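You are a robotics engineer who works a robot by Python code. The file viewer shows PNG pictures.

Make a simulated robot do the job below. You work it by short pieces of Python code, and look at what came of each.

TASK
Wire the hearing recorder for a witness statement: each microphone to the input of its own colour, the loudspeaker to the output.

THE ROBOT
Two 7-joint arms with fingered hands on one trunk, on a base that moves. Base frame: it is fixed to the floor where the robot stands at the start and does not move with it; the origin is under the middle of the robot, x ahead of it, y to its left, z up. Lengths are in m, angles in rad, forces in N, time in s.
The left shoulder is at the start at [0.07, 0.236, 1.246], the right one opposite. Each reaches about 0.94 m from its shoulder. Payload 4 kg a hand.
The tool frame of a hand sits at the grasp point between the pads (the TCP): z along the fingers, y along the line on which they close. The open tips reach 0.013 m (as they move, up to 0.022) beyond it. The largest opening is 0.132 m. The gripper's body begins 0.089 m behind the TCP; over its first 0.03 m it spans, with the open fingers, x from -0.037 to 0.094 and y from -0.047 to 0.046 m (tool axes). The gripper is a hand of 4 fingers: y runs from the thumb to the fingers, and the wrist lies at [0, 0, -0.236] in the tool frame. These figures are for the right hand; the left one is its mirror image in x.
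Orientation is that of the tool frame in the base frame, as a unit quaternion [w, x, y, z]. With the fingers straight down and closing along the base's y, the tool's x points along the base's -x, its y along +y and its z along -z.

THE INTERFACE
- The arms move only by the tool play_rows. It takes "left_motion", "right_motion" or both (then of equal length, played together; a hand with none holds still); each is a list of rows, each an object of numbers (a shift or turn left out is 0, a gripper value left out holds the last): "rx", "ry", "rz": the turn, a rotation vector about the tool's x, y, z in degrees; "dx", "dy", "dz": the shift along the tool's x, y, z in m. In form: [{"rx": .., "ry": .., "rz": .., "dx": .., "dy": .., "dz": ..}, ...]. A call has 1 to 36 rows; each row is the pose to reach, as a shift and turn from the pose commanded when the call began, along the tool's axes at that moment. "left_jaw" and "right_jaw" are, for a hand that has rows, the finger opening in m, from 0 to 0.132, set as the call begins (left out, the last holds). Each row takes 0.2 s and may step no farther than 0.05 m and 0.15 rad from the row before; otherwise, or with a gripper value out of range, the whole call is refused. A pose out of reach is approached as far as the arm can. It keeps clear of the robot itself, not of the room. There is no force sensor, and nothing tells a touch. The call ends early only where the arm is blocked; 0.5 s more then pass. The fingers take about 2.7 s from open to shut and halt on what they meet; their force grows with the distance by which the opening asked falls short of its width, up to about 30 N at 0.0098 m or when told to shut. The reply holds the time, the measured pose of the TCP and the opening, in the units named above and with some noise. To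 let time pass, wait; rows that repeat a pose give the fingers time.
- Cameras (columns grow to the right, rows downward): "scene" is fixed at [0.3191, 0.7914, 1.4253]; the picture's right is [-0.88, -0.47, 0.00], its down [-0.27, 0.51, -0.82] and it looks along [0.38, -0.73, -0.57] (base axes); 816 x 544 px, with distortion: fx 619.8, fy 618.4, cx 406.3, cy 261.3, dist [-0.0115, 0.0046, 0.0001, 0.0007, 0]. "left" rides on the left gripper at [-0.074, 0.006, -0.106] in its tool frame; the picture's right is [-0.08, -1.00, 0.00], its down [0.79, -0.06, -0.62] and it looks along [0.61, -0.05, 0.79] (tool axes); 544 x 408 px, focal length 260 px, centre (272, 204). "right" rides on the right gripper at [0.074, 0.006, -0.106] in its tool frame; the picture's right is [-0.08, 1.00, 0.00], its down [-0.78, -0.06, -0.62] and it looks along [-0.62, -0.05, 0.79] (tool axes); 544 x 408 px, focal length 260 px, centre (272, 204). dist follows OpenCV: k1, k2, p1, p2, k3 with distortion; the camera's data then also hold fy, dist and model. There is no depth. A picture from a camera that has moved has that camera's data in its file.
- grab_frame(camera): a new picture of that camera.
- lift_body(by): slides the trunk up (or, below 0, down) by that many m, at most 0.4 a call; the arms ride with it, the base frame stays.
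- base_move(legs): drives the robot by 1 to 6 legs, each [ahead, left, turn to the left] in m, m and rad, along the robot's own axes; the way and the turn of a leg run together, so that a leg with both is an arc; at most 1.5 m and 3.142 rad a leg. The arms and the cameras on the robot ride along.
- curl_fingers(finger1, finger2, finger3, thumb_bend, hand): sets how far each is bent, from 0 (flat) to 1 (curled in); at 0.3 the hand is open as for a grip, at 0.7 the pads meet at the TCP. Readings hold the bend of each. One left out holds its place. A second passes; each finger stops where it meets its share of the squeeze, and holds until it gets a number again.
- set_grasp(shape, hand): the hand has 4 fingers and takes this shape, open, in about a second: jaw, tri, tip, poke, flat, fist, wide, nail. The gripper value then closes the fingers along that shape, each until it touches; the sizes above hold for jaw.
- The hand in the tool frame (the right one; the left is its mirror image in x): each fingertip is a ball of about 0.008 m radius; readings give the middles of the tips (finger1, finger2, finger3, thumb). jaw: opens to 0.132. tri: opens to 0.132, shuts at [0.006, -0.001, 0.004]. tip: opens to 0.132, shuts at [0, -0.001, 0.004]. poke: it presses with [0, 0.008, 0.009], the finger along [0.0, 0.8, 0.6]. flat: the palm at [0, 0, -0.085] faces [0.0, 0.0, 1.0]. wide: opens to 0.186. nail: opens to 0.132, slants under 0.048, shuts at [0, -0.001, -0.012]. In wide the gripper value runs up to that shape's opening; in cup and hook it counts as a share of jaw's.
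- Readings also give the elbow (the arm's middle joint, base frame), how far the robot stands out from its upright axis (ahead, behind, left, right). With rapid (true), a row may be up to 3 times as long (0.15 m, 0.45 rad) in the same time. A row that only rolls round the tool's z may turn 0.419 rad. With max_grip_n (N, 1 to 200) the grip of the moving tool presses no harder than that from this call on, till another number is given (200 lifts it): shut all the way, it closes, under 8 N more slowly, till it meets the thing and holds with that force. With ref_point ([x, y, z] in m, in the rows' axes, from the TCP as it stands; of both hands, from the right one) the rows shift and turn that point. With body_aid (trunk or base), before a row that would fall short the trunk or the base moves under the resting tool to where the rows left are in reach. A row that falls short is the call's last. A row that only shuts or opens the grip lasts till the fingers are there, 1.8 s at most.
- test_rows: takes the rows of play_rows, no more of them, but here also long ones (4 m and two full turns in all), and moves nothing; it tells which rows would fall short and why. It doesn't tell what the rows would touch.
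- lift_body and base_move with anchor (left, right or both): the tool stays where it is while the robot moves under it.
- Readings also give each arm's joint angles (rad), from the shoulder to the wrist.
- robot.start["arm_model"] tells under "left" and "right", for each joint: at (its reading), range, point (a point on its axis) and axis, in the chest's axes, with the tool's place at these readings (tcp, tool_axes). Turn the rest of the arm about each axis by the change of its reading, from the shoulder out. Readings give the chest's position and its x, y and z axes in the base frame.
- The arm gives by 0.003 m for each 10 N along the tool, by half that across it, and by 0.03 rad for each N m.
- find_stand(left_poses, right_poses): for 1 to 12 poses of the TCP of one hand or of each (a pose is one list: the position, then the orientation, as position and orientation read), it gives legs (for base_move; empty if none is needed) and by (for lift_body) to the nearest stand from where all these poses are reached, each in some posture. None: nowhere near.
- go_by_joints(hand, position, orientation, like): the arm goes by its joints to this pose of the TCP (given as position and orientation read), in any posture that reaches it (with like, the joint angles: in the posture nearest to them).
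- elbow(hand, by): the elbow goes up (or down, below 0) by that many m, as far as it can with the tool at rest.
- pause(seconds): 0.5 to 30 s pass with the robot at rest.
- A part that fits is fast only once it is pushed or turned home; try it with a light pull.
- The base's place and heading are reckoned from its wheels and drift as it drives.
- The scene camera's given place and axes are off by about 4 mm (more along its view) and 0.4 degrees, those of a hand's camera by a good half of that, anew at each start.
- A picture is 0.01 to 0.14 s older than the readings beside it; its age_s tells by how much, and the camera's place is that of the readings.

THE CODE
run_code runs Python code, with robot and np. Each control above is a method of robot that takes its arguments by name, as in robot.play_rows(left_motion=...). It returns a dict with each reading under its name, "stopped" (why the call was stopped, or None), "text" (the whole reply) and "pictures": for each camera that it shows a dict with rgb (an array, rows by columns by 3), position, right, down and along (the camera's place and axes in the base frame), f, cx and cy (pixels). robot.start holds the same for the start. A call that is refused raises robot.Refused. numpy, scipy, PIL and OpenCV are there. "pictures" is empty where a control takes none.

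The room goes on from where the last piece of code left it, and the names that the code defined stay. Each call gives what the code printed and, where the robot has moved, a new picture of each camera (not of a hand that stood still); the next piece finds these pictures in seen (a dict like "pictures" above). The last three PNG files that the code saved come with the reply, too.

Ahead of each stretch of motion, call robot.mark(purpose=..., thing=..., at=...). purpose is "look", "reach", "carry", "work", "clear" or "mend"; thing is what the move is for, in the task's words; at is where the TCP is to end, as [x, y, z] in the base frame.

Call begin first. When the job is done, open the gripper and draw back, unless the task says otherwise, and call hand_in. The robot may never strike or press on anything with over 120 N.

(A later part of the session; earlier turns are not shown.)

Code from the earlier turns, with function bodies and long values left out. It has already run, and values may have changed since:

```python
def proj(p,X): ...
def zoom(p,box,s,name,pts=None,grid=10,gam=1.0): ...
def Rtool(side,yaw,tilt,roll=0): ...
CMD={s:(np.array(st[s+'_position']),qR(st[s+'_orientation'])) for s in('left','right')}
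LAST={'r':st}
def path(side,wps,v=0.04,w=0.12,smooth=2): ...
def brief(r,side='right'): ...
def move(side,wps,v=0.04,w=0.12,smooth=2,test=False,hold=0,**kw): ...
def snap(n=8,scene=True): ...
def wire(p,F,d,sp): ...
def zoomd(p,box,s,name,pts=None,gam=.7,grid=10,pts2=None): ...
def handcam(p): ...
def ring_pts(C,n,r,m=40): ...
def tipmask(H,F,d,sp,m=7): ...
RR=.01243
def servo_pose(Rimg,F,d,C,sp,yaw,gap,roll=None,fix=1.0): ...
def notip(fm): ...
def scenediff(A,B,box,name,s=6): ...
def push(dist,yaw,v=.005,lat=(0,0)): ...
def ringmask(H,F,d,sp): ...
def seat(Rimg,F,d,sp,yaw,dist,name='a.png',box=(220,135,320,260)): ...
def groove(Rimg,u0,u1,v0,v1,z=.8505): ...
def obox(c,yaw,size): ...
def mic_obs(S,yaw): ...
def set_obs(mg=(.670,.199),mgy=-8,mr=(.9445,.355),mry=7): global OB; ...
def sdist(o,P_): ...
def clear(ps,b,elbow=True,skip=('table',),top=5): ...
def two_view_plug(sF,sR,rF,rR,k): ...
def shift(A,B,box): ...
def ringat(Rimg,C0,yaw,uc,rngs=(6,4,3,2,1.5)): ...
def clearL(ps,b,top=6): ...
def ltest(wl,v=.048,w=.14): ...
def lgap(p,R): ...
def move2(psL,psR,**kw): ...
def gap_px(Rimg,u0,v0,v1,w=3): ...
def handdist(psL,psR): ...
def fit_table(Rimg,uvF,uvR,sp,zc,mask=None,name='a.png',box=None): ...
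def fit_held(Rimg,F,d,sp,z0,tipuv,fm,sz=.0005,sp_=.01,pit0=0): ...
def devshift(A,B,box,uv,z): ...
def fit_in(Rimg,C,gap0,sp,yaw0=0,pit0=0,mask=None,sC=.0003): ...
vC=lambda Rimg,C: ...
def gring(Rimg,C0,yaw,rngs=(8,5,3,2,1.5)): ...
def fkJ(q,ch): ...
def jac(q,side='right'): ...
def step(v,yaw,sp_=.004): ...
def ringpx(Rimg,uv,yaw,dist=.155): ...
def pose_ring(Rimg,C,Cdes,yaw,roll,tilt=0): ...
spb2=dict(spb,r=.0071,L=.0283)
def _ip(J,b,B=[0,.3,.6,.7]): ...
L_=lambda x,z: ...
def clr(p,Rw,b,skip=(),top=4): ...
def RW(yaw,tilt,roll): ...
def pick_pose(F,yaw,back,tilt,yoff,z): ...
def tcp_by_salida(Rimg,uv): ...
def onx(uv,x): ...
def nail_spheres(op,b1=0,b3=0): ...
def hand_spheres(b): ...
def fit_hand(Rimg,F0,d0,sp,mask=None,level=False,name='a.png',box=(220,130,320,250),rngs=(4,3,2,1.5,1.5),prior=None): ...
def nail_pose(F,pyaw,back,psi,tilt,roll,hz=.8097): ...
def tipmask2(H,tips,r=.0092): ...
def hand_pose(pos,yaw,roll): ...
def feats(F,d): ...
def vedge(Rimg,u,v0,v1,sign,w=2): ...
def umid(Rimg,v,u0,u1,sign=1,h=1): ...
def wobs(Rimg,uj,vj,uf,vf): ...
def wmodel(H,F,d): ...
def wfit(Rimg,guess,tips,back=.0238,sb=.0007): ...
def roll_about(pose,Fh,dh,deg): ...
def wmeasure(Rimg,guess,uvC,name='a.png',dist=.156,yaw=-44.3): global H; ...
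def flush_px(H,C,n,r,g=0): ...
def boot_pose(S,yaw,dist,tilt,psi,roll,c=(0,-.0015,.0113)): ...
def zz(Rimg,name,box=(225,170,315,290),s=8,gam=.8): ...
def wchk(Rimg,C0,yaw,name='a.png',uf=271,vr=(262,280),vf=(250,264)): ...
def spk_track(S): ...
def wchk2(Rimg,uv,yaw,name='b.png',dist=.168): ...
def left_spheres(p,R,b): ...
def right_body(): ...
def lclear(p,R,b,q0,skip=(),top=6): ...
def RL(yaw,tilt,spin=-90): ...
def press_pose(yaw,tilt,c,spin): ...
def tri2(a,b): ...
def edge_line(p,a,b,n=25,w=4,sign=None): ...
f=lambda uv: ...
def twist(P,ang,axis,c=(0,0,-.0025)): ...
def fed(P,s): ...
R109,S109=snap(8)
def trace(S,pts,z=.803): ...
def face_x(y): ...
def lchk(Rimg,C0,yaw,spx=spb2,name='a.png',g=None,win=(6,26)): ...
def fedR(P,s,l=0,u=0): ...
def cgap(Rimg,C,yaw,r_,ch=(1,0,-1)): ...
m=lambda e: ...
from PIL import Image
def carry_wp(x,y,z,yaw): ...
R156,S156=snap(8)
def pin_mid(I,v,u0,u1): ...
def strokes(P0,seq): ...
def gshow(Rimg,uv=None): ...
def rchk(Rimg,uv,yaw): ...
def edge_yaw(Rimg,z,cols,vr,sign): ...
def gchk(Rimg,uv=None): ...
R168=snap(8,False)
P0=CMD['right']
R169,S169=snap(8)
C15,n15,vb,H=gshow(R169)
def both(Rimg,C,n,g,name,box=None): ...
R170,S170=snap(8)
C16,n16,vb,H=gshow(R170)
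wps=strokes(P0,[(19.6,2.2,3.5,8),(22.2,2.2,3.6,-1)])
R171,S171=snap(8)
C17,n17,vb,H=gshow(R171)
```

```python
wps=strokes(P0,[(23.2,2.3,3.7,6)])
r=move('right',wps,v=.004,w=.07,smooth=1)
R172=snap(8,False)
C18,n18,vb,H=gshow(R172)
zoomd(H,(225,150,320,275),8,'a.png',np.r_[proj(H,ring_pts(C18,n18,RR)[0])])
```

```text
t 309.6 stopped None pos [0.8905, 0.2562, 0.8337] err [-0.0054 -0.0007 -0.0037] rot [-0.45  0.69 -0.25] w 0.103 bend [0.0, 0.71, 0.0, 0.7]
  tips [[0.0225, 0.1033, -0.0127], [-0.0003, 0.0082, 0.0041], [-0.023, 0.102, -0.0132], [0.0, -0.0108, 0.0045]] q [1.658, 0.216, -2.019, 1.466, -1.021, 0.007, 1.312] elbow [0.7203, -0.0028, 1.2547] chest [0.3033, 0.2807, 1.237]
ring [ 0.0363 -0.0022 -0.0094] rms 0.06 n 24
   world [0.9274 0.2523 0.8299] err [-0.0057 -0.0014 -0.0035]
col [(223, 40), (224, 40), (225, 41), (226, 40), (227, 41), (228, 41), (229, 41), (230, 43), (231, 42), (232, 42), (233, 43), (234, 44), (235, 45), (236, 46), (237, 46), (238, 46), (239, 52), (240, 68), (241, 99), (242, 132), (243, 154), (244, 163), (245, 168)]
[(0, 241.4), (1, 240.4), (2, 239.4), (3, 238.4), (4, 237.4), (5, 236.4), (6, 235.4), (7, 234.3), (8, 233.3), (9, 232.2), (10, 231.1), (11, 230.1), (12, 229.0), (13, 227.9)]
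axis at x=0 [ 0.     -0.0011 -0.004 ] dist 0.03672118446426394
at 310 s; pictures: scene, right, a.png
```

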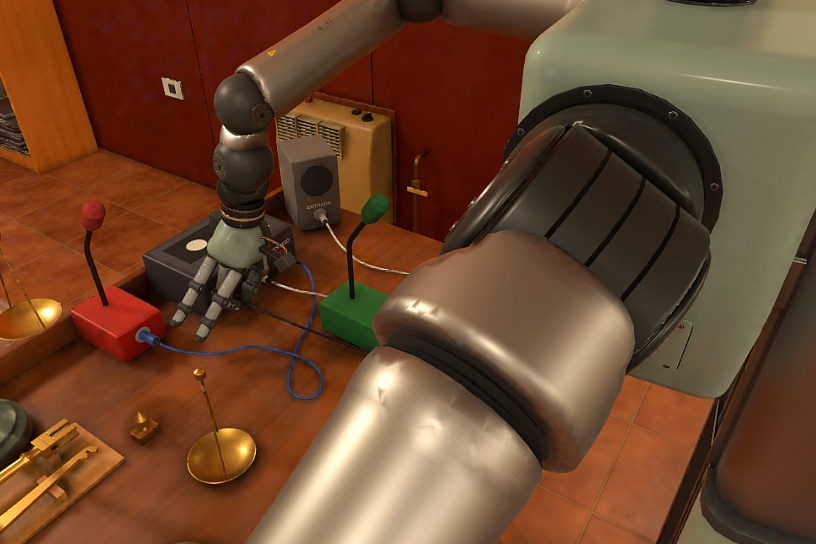

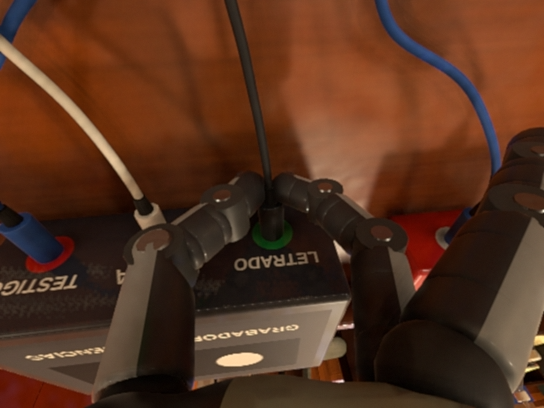

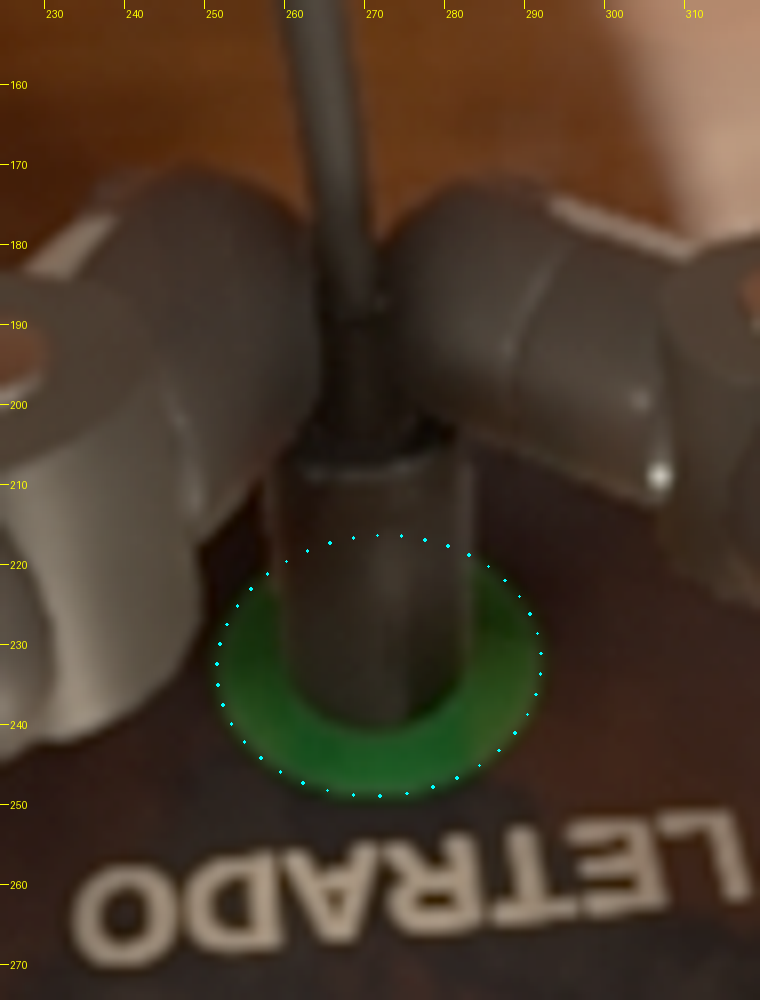

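```python
Pu=fedR(CMD['right'],-6.5,-.6,-1.8)
robot.mark(purpose='clear',thing="green microphone's cable plug",at=[0.85,0.235,0.98])
r=move('right',[Pu],v=.004,w=.07,smooth=1)
r=robot.curl_fingers(finger2=.58,thumb_bend=.56,hand='right'); LAST['r']=r; brief(r)
R173=snap(8,False)
C19,n19,vb,H=gshow(R173)
both(R173,C19,n19,0,'a.png')
Pf=(np.array([.85,.235,.985]),Rtool('right',-4,6,0))
wps=[(CMD['right'][0]+[-.004,0,.035],CMD['right'][1]),Pf]
ps=move('right',wps,v=.022,w=.07,smooth=3,test=True); clear(ps,[0,.58,0,.56],top=6); clear(ps[-1:],[0,.3,0,.3],top=6)
```

```text
t 310.4 stopped None pos [0.89, 0.2559, 0.8335] err [ 0.0006 -0.0008 -0.0021] rot [-0.21  0.24 -0.48] w 0.1029 bend [0.0, 0.71, 0.0, 0.7]
  tips [[0.0225, 0.1033, -0.0127], [-0.0003, 0.0082, 0.0041], [-0.023, 0.102, -0.0132], [0.0, -0.0108, 0.0045]] q [1.658, 0.227, -2.016, 1.489, -1.021, -0.012, 1.325] elbow [0.7199, -0.0054, 1.2569] chest [0.3065, 0.2799, 1.2383]
t 311.5 stopped None pos [0.8899, 0.2553, 0.8347] err [ 0.0005 -0.0014 -0.0009] rot [-0.23 -0.   -0.26] w 0.1242 bend [0.0, 0.57, 0.0, 0.56]
  tips [[0.0225, 0.1033, -0.0127], [-0.0002, 0.0286, 0.0053], [-0.023, 0.102, -0.0132], [-0.0002, -0.0323, 0.003]] q [1.662, 0.227, -2.016, 1.491, -1.019, -0.012, 1.323] elbow [0.7204, -0.0036, 1.2566] chest [0.3064, 0.2795, 1.2383]
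ring [ 0.036  -0.0018 -0.0108] rms 0.06 n 24
   world [0.9274 0.2532 0.8294] err [ 0.0008 -0.0009 -0.001 ]
col [(220, 39), (221, 39), (222, 39), (223, 40), (224, 40), (225, 40), (226, 41), (227, 41), (228, 42), (229, 43), (230, 43), (231, 44), (232, 44), (233, 46), (234, 47), (235, 47), (236, 49), (237, 57), (238, 80), (239, 117), (240, 153), (241, 174), (242, 183)]
[(0, 239.4), (1, 238.4), (2, 237.4), (3, 236.4), (4, 235.4), (5, 234.4), (6, 233.4), (7, 232.3), (8, 231.3), (9, 230.2), (10, 229.2), (11, 228.1), (12, 227.0), (13, 225.9)]
axis at x=0 [ 0.     -0.0007 -0.0051] dist 0.03649718797356067
10 every row is in reach
right fingertips at the last pose, as now bent (base frame): [[0.834, 0.338, 0.995], [0.853, 0.262, 0.979], [0.879, 0.335, 1.0], [0.849, 0.201, 0.981]]
10 [('w2', (0.0184, 'th', 0)), ('rec', (0.0237, 'th', 0)), ('b2', (0.0336, 'f3', 0)), ('rbase', (0.0463, 'f3', 0)), ('ghead', (0.0561, 'cam', 4)), ('gneck', (0.0584, 'cam', 1))]
1 [('ghead', (0.0731, 'cam', 0)), ('rhead', (0.0972, 'f3', 0)), ('gneck2', (0.1031, 'cam', 0)), ('gneck', (0.107, 'th', 0)), ('rec', (0.1187, 'f2', 0)), ('pan2', (0.1195, 'f3', 0))]
at 312 s; pictures: scene, right, a.png
```

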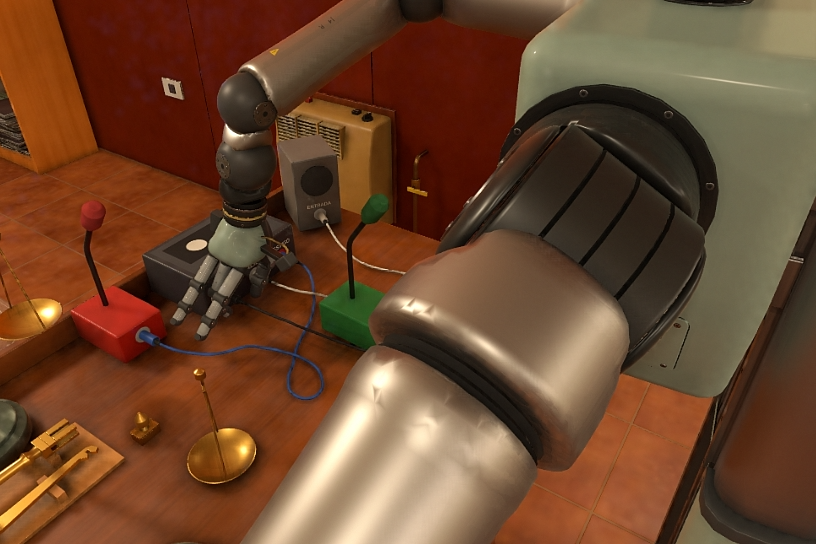

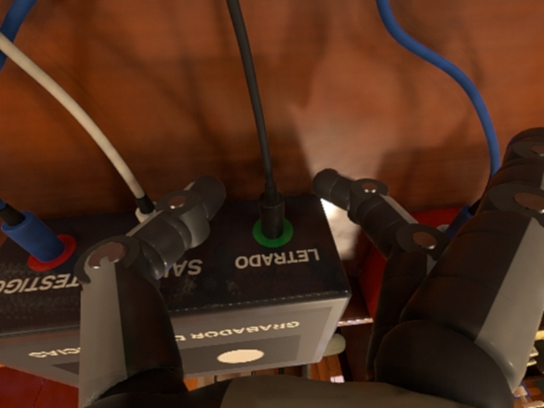

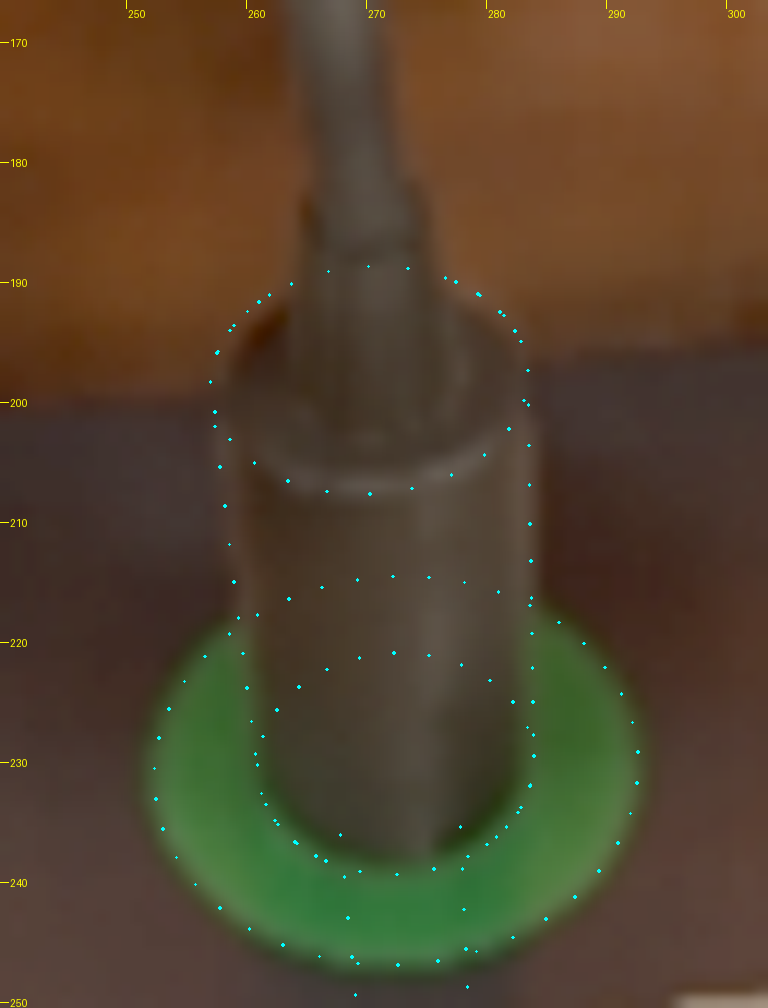

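```python
c0=CMD['right']
wps=[(c0[0]+[-.004,0,.045],c0[1]),(np.array([.862,.17,.965]),Rtool('right',-3,6,2)),(np.array([.78,.05,1.01]),Rtool('right',3,3,0)),(np.array([.655,.02,1.02]),Rtool('right',12,0,0))]
ps=move('right',wps,v=.026,w=.07,smooth=3,test=True); clear(ps,[0,.58,0,.56],top=7); clear(ps[-1:],[0,.58,0,.56],top=4)
print(LAST['r']['left_position'],LAST['r']['left_width'],LAST['r']['left_fingertips'], robot.start['left_position'],robot.start['left_width'])
```

```text
20 every row is in reach
right fingertips at the last pose, as now bent (base frame): [[0.611, 0.115, 1.032], [0.649, 0.047, 1.014], [0.656, 0.124, 1.032], [0.662, -0.013, 1.016]]
20 [('w2', (0.0193, 'th', 0)), ('rec', (0.0237, 'th', 0)), ('ghead', (0.033, 'f1', 14)), ('b2', (0.035, 'f3', 0)), ('rbase', (0.0468, 'f3', 0)), ('gneck2', (0.0482, 'f1', 14)), ('gneck', (0.0586, 'cam', 0))]
1 [('ghead', (0.0504, 'f3', 0)), ('gneck2', (0.0801, 'f3', 0)), ('gneck', (0.117, 'f3', 0)), ('gbase', (0.1771, 'f3', 0))]
[0.398, 0.6034, 0.5509] 0.0082 [[-0.0231, 0.012, 0.005], [0.0002, 0.0121, 0.0058], [0.0236, 0.0124, 0.006], [0.0002, -0.0129, 0.0027]] [0.4596, 0.3199, 1.1122] 0.1316
at 312 s; pictures: scene
```

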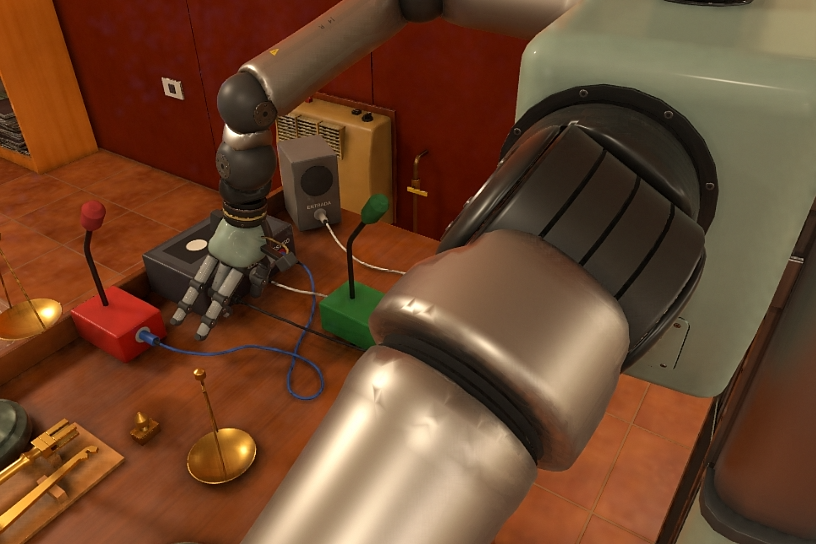

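```python
wps=[(c0[0]+[-.004,0,.045],c0[1]),(np.array([.865,.165,.965]),Rtool('right',-3,6,2)),(np.array([.785,.035,1.01]),Rtool('right',3,3,0)),(np.array([.655,.005,1.02]),Rtool('right',14,0,0))]
ps=path('right',wps,.028,.07,3); clear(ps,[0,.58,0,.56],top=4)
robot.mark(purpose='clear',thing='recorder and its cables',at=[0.655,0.005,1.02])
r=move('right',wps,v=.028,w=.07,smooth=3,left_motion=[{'dx':0.0}]*len(ps),left_jaw=.06)
print(r['left_width'],r['left_position'])
R174,S174=snap(10)
def up2(p,name,s=2,g=.75): Image.fromarray(np.clip(255*(np.clip(p['rgb'],0,255)/255)**g,0,255).astype(np.uint8)).resize((p['rgb'].shape[1]*s,p['rgb'].shape[0]*s),Image.BICUBIC).save(name)
up2(R174,'a.png'); zoom(S174,(60,120,420,420),4,'b.png',gam=.75)
```

```text
19 [('w2', (0.0197, 'th', 0)), ('rec', (0.0238, 'th', 0)), ('b2', (0.0357, 'f3', 0)), ('ghead', (0.0452, 'cam', 4))]
t 316.4 stopped None pos [0.656, 0.0047, 1.0198] err [ 0.001  -0.0003 -0.0002] rot [-0.1  -0.13 -0.11] w 0.1242 bend [0.0, 0.57, 0.0, 0.56]
  tips [[0.0225, 0.1033, -0.0127], [-0.0002, 0.0286, 0.0053], [-0.023, 0.102, -0.0132], [-0.0002, -0.0323, 0.003]] q [2.395, 1.066, -2.131, 2.482, -1.389, 0.367, 1.105] elbow [0.5201, -0.2442, 1.3656] chest [0.3052, 0.2772, 1.2356]
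0.0595 [0.3985, 0.6035, 0.5518]
at 316 s; pictures: scene, right, left, a.png, b.png
```

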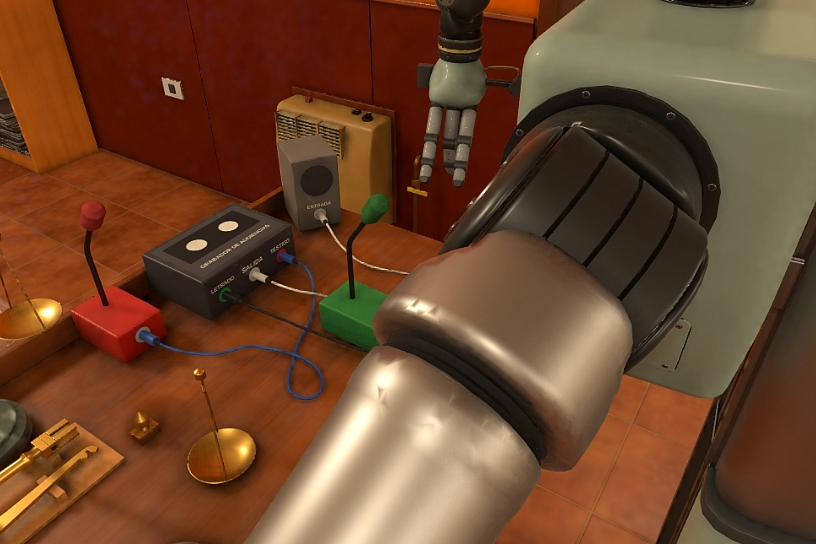

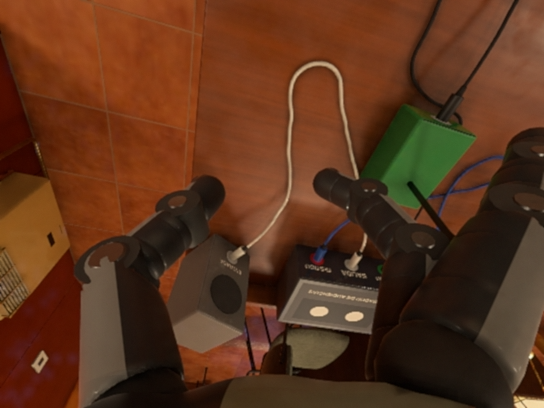

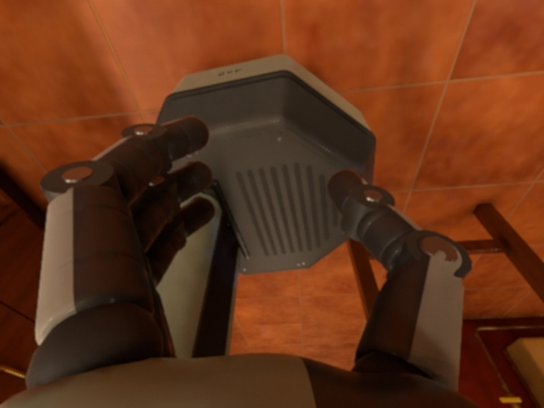

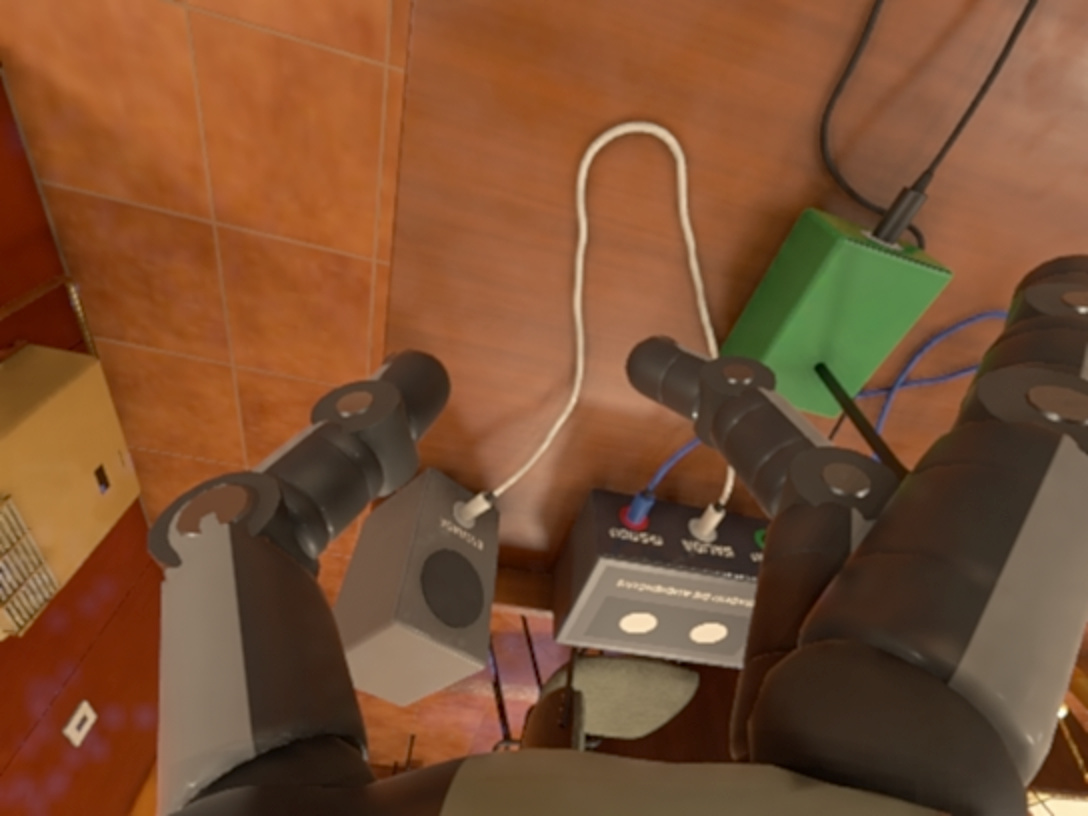

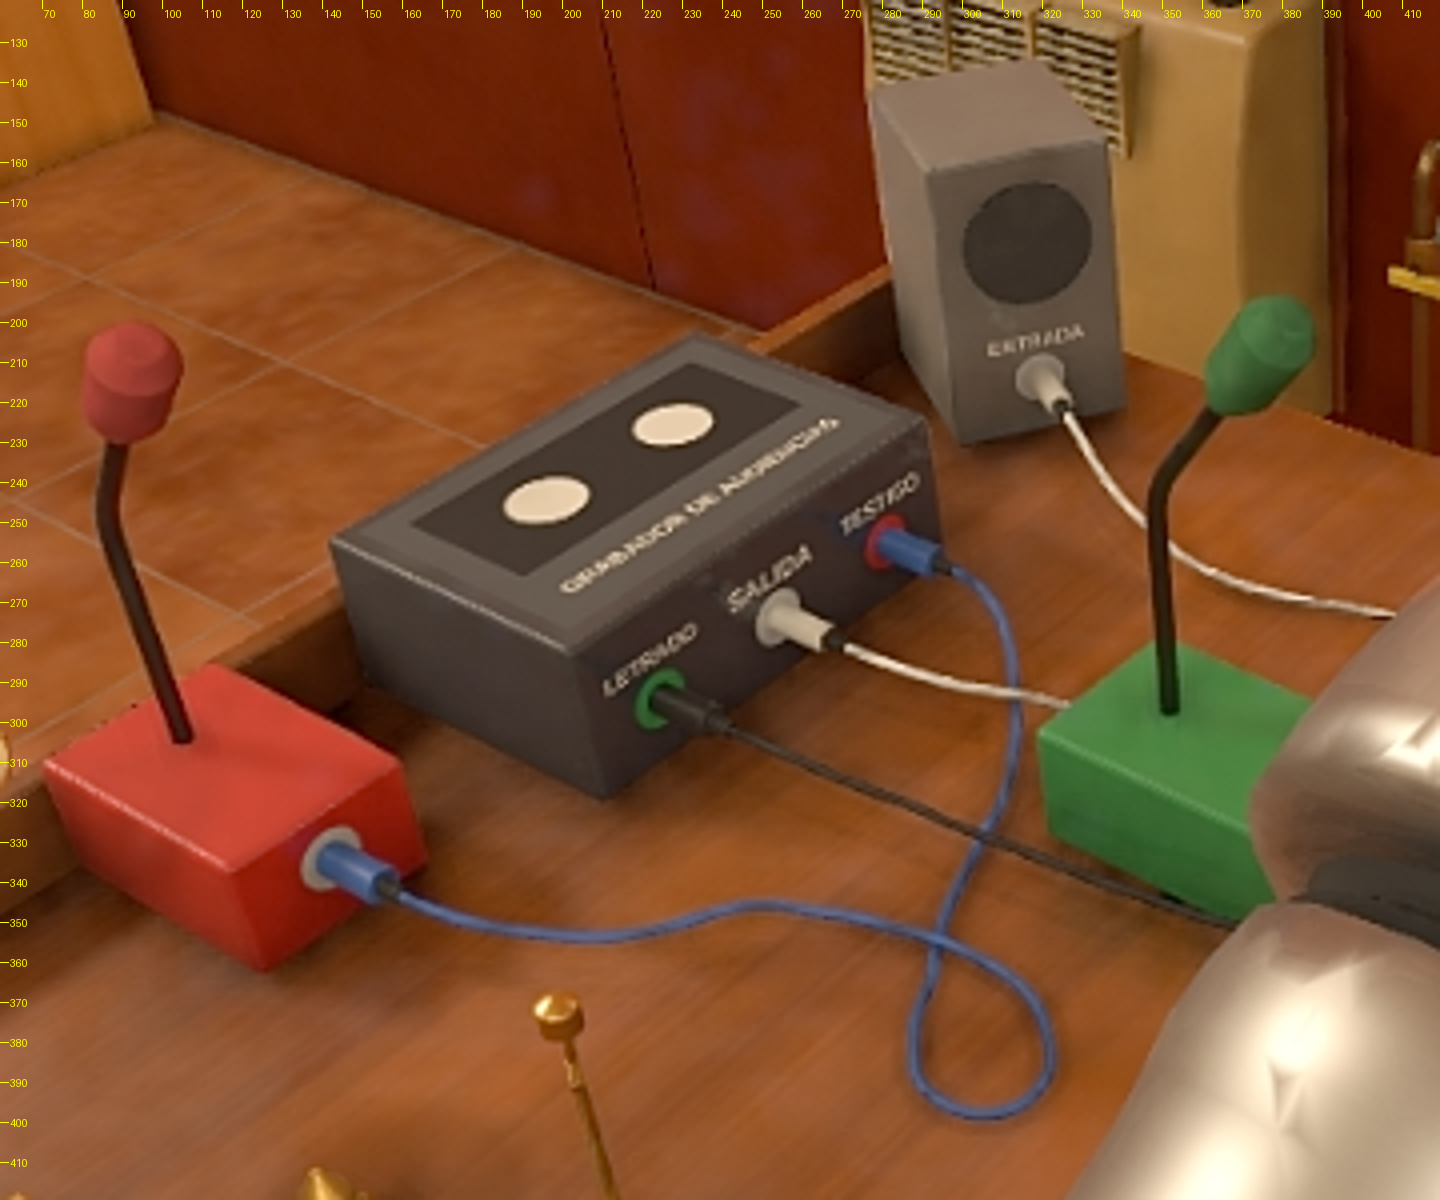

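```python
def crop(p,box,s,g=.7): return Image.fromarray(np.clip(255*(np.clip(p['rgb'],0,255)/255)**g,0,255).astype(np.uint8)).crop(box).resize(((box[2]-box[0])*s,(box[3]-box[1])*s),Image.BICUBIC)
M_=Image.new('RGB',(1500,1000))
for i,(p,b) in enumerate([(R174,(422,80,472,130)),(R174,(212,230,262,280)),(S174,(120,312,170,362)),(S174,(205,272,255,322)),(S174,(235,250,285,300)),(S174,(260,230,310,280))]): M_.paste(crop(p,b,10),((i%3)*500,(i//3)*500))
M_.save('a.png')
S0=robot.start['pictures']['scene']
M_=Image.new('RGB',(1760,848)); M_.paste(crop(S0,(0,120,440,544),2),(0,0)); M_.paste(crop(S174,(0,120,440,544),2),(880,0)); M_.save('b.png')
print('green mic head shift px',shift(S156,S174,(360,192,392,226)),' vs start',shift(S0,S174,(360,192,392,226)))
print('speaker',shift(S156,S174,(295,160,338,228)),'red',shift(S156,S174,(70,290,150,360)),'pan',shift(S0,S174,(190,430,255,485)),'seal',shift(S0,S174,(128,408,162,445)))
print('recorder',devshift(S0,S174,(150,215,225,300),(190,250),.87))
```

```text
green mic head shift px (array([-0.125,  0.125]), 0.951)  vs start (array([0.75, 1.  ]), 0.984)
speaker (array([0., 0.]), 0.975) red (array([0., 0.]), 1.0) pan (array([0., 0.]), 0.997) seal (array([-0.125,  0.   ]), 0.87)
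recorder (array([0.0097, 0.0002, 0.    ]), 0.919)
at 316 s; pictures: a.png, b.png
```

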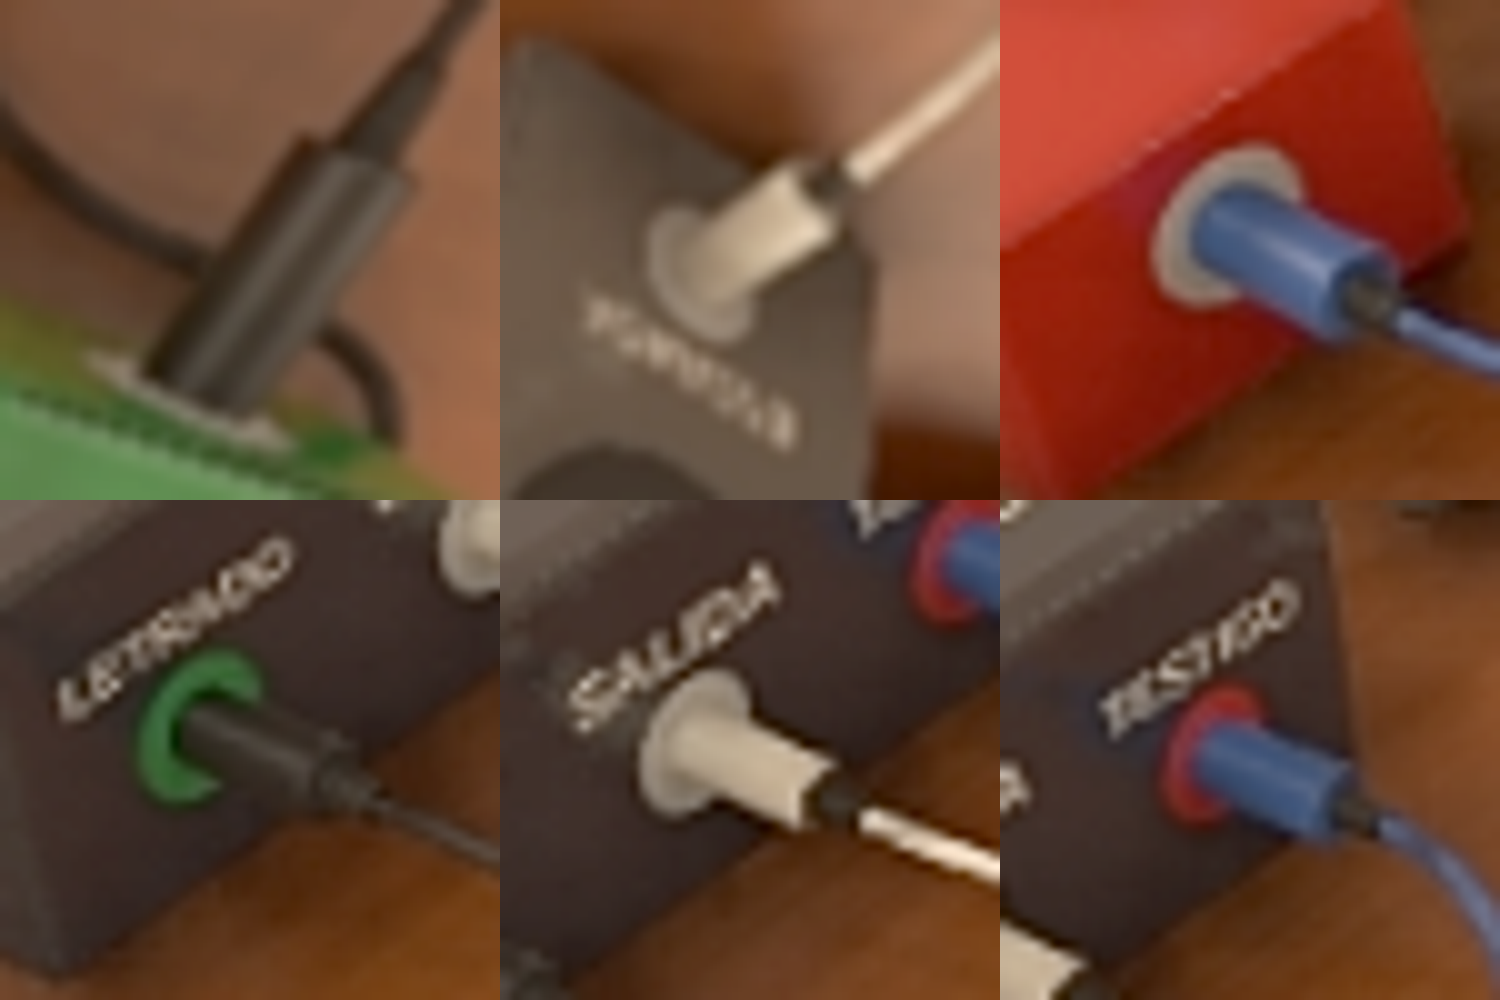

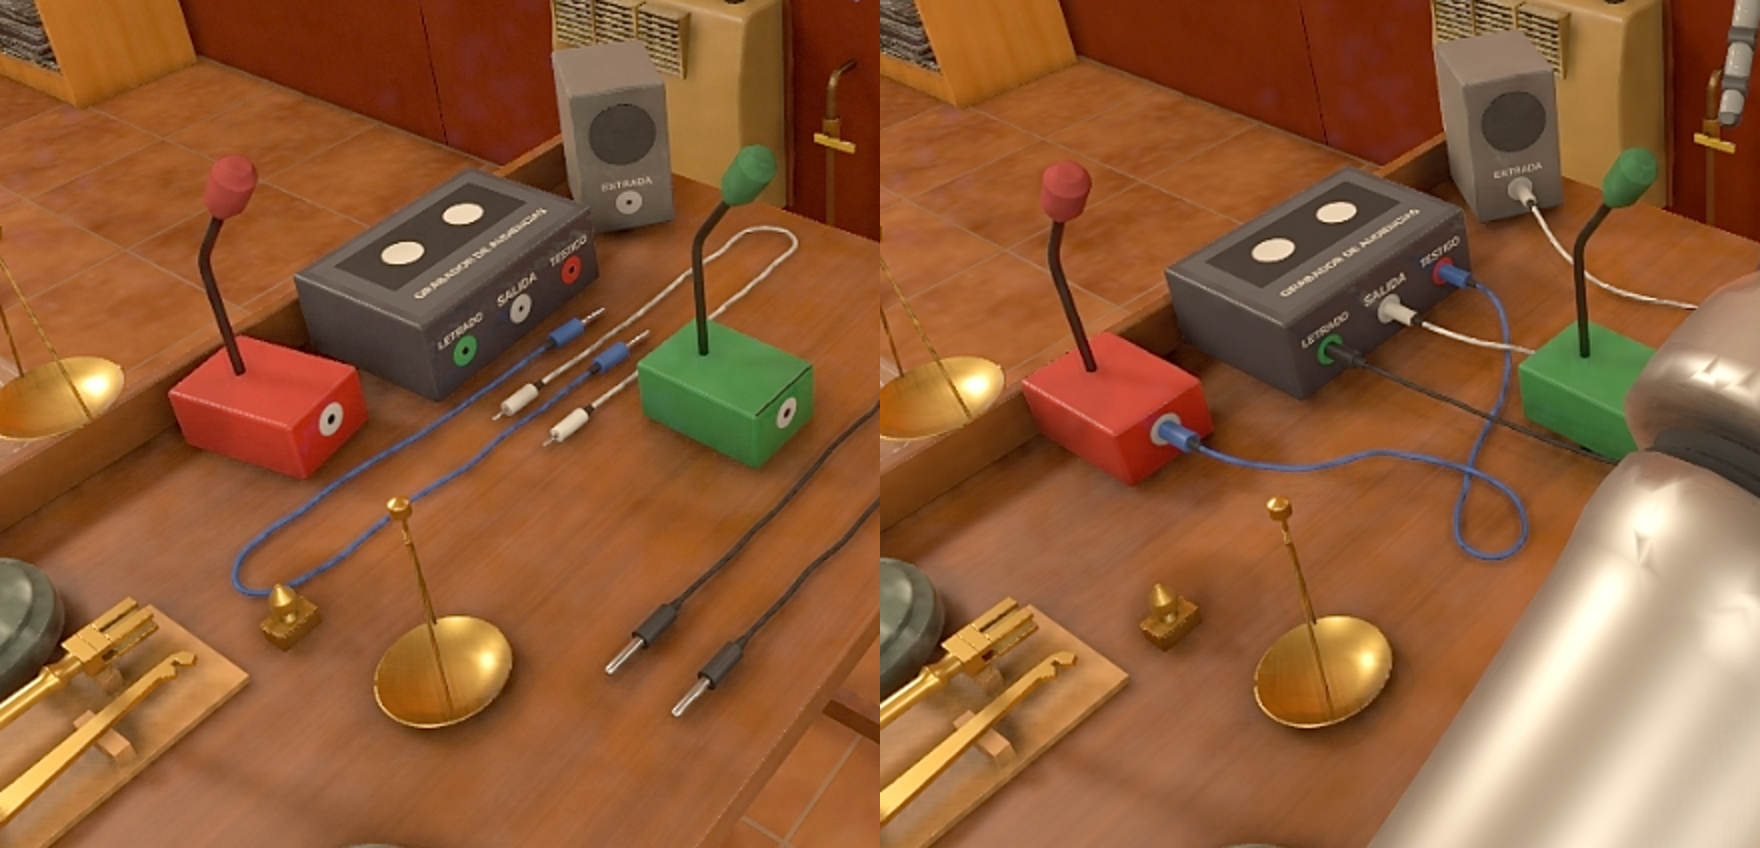

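Request:
hand_in()

```text
Handed in.
```

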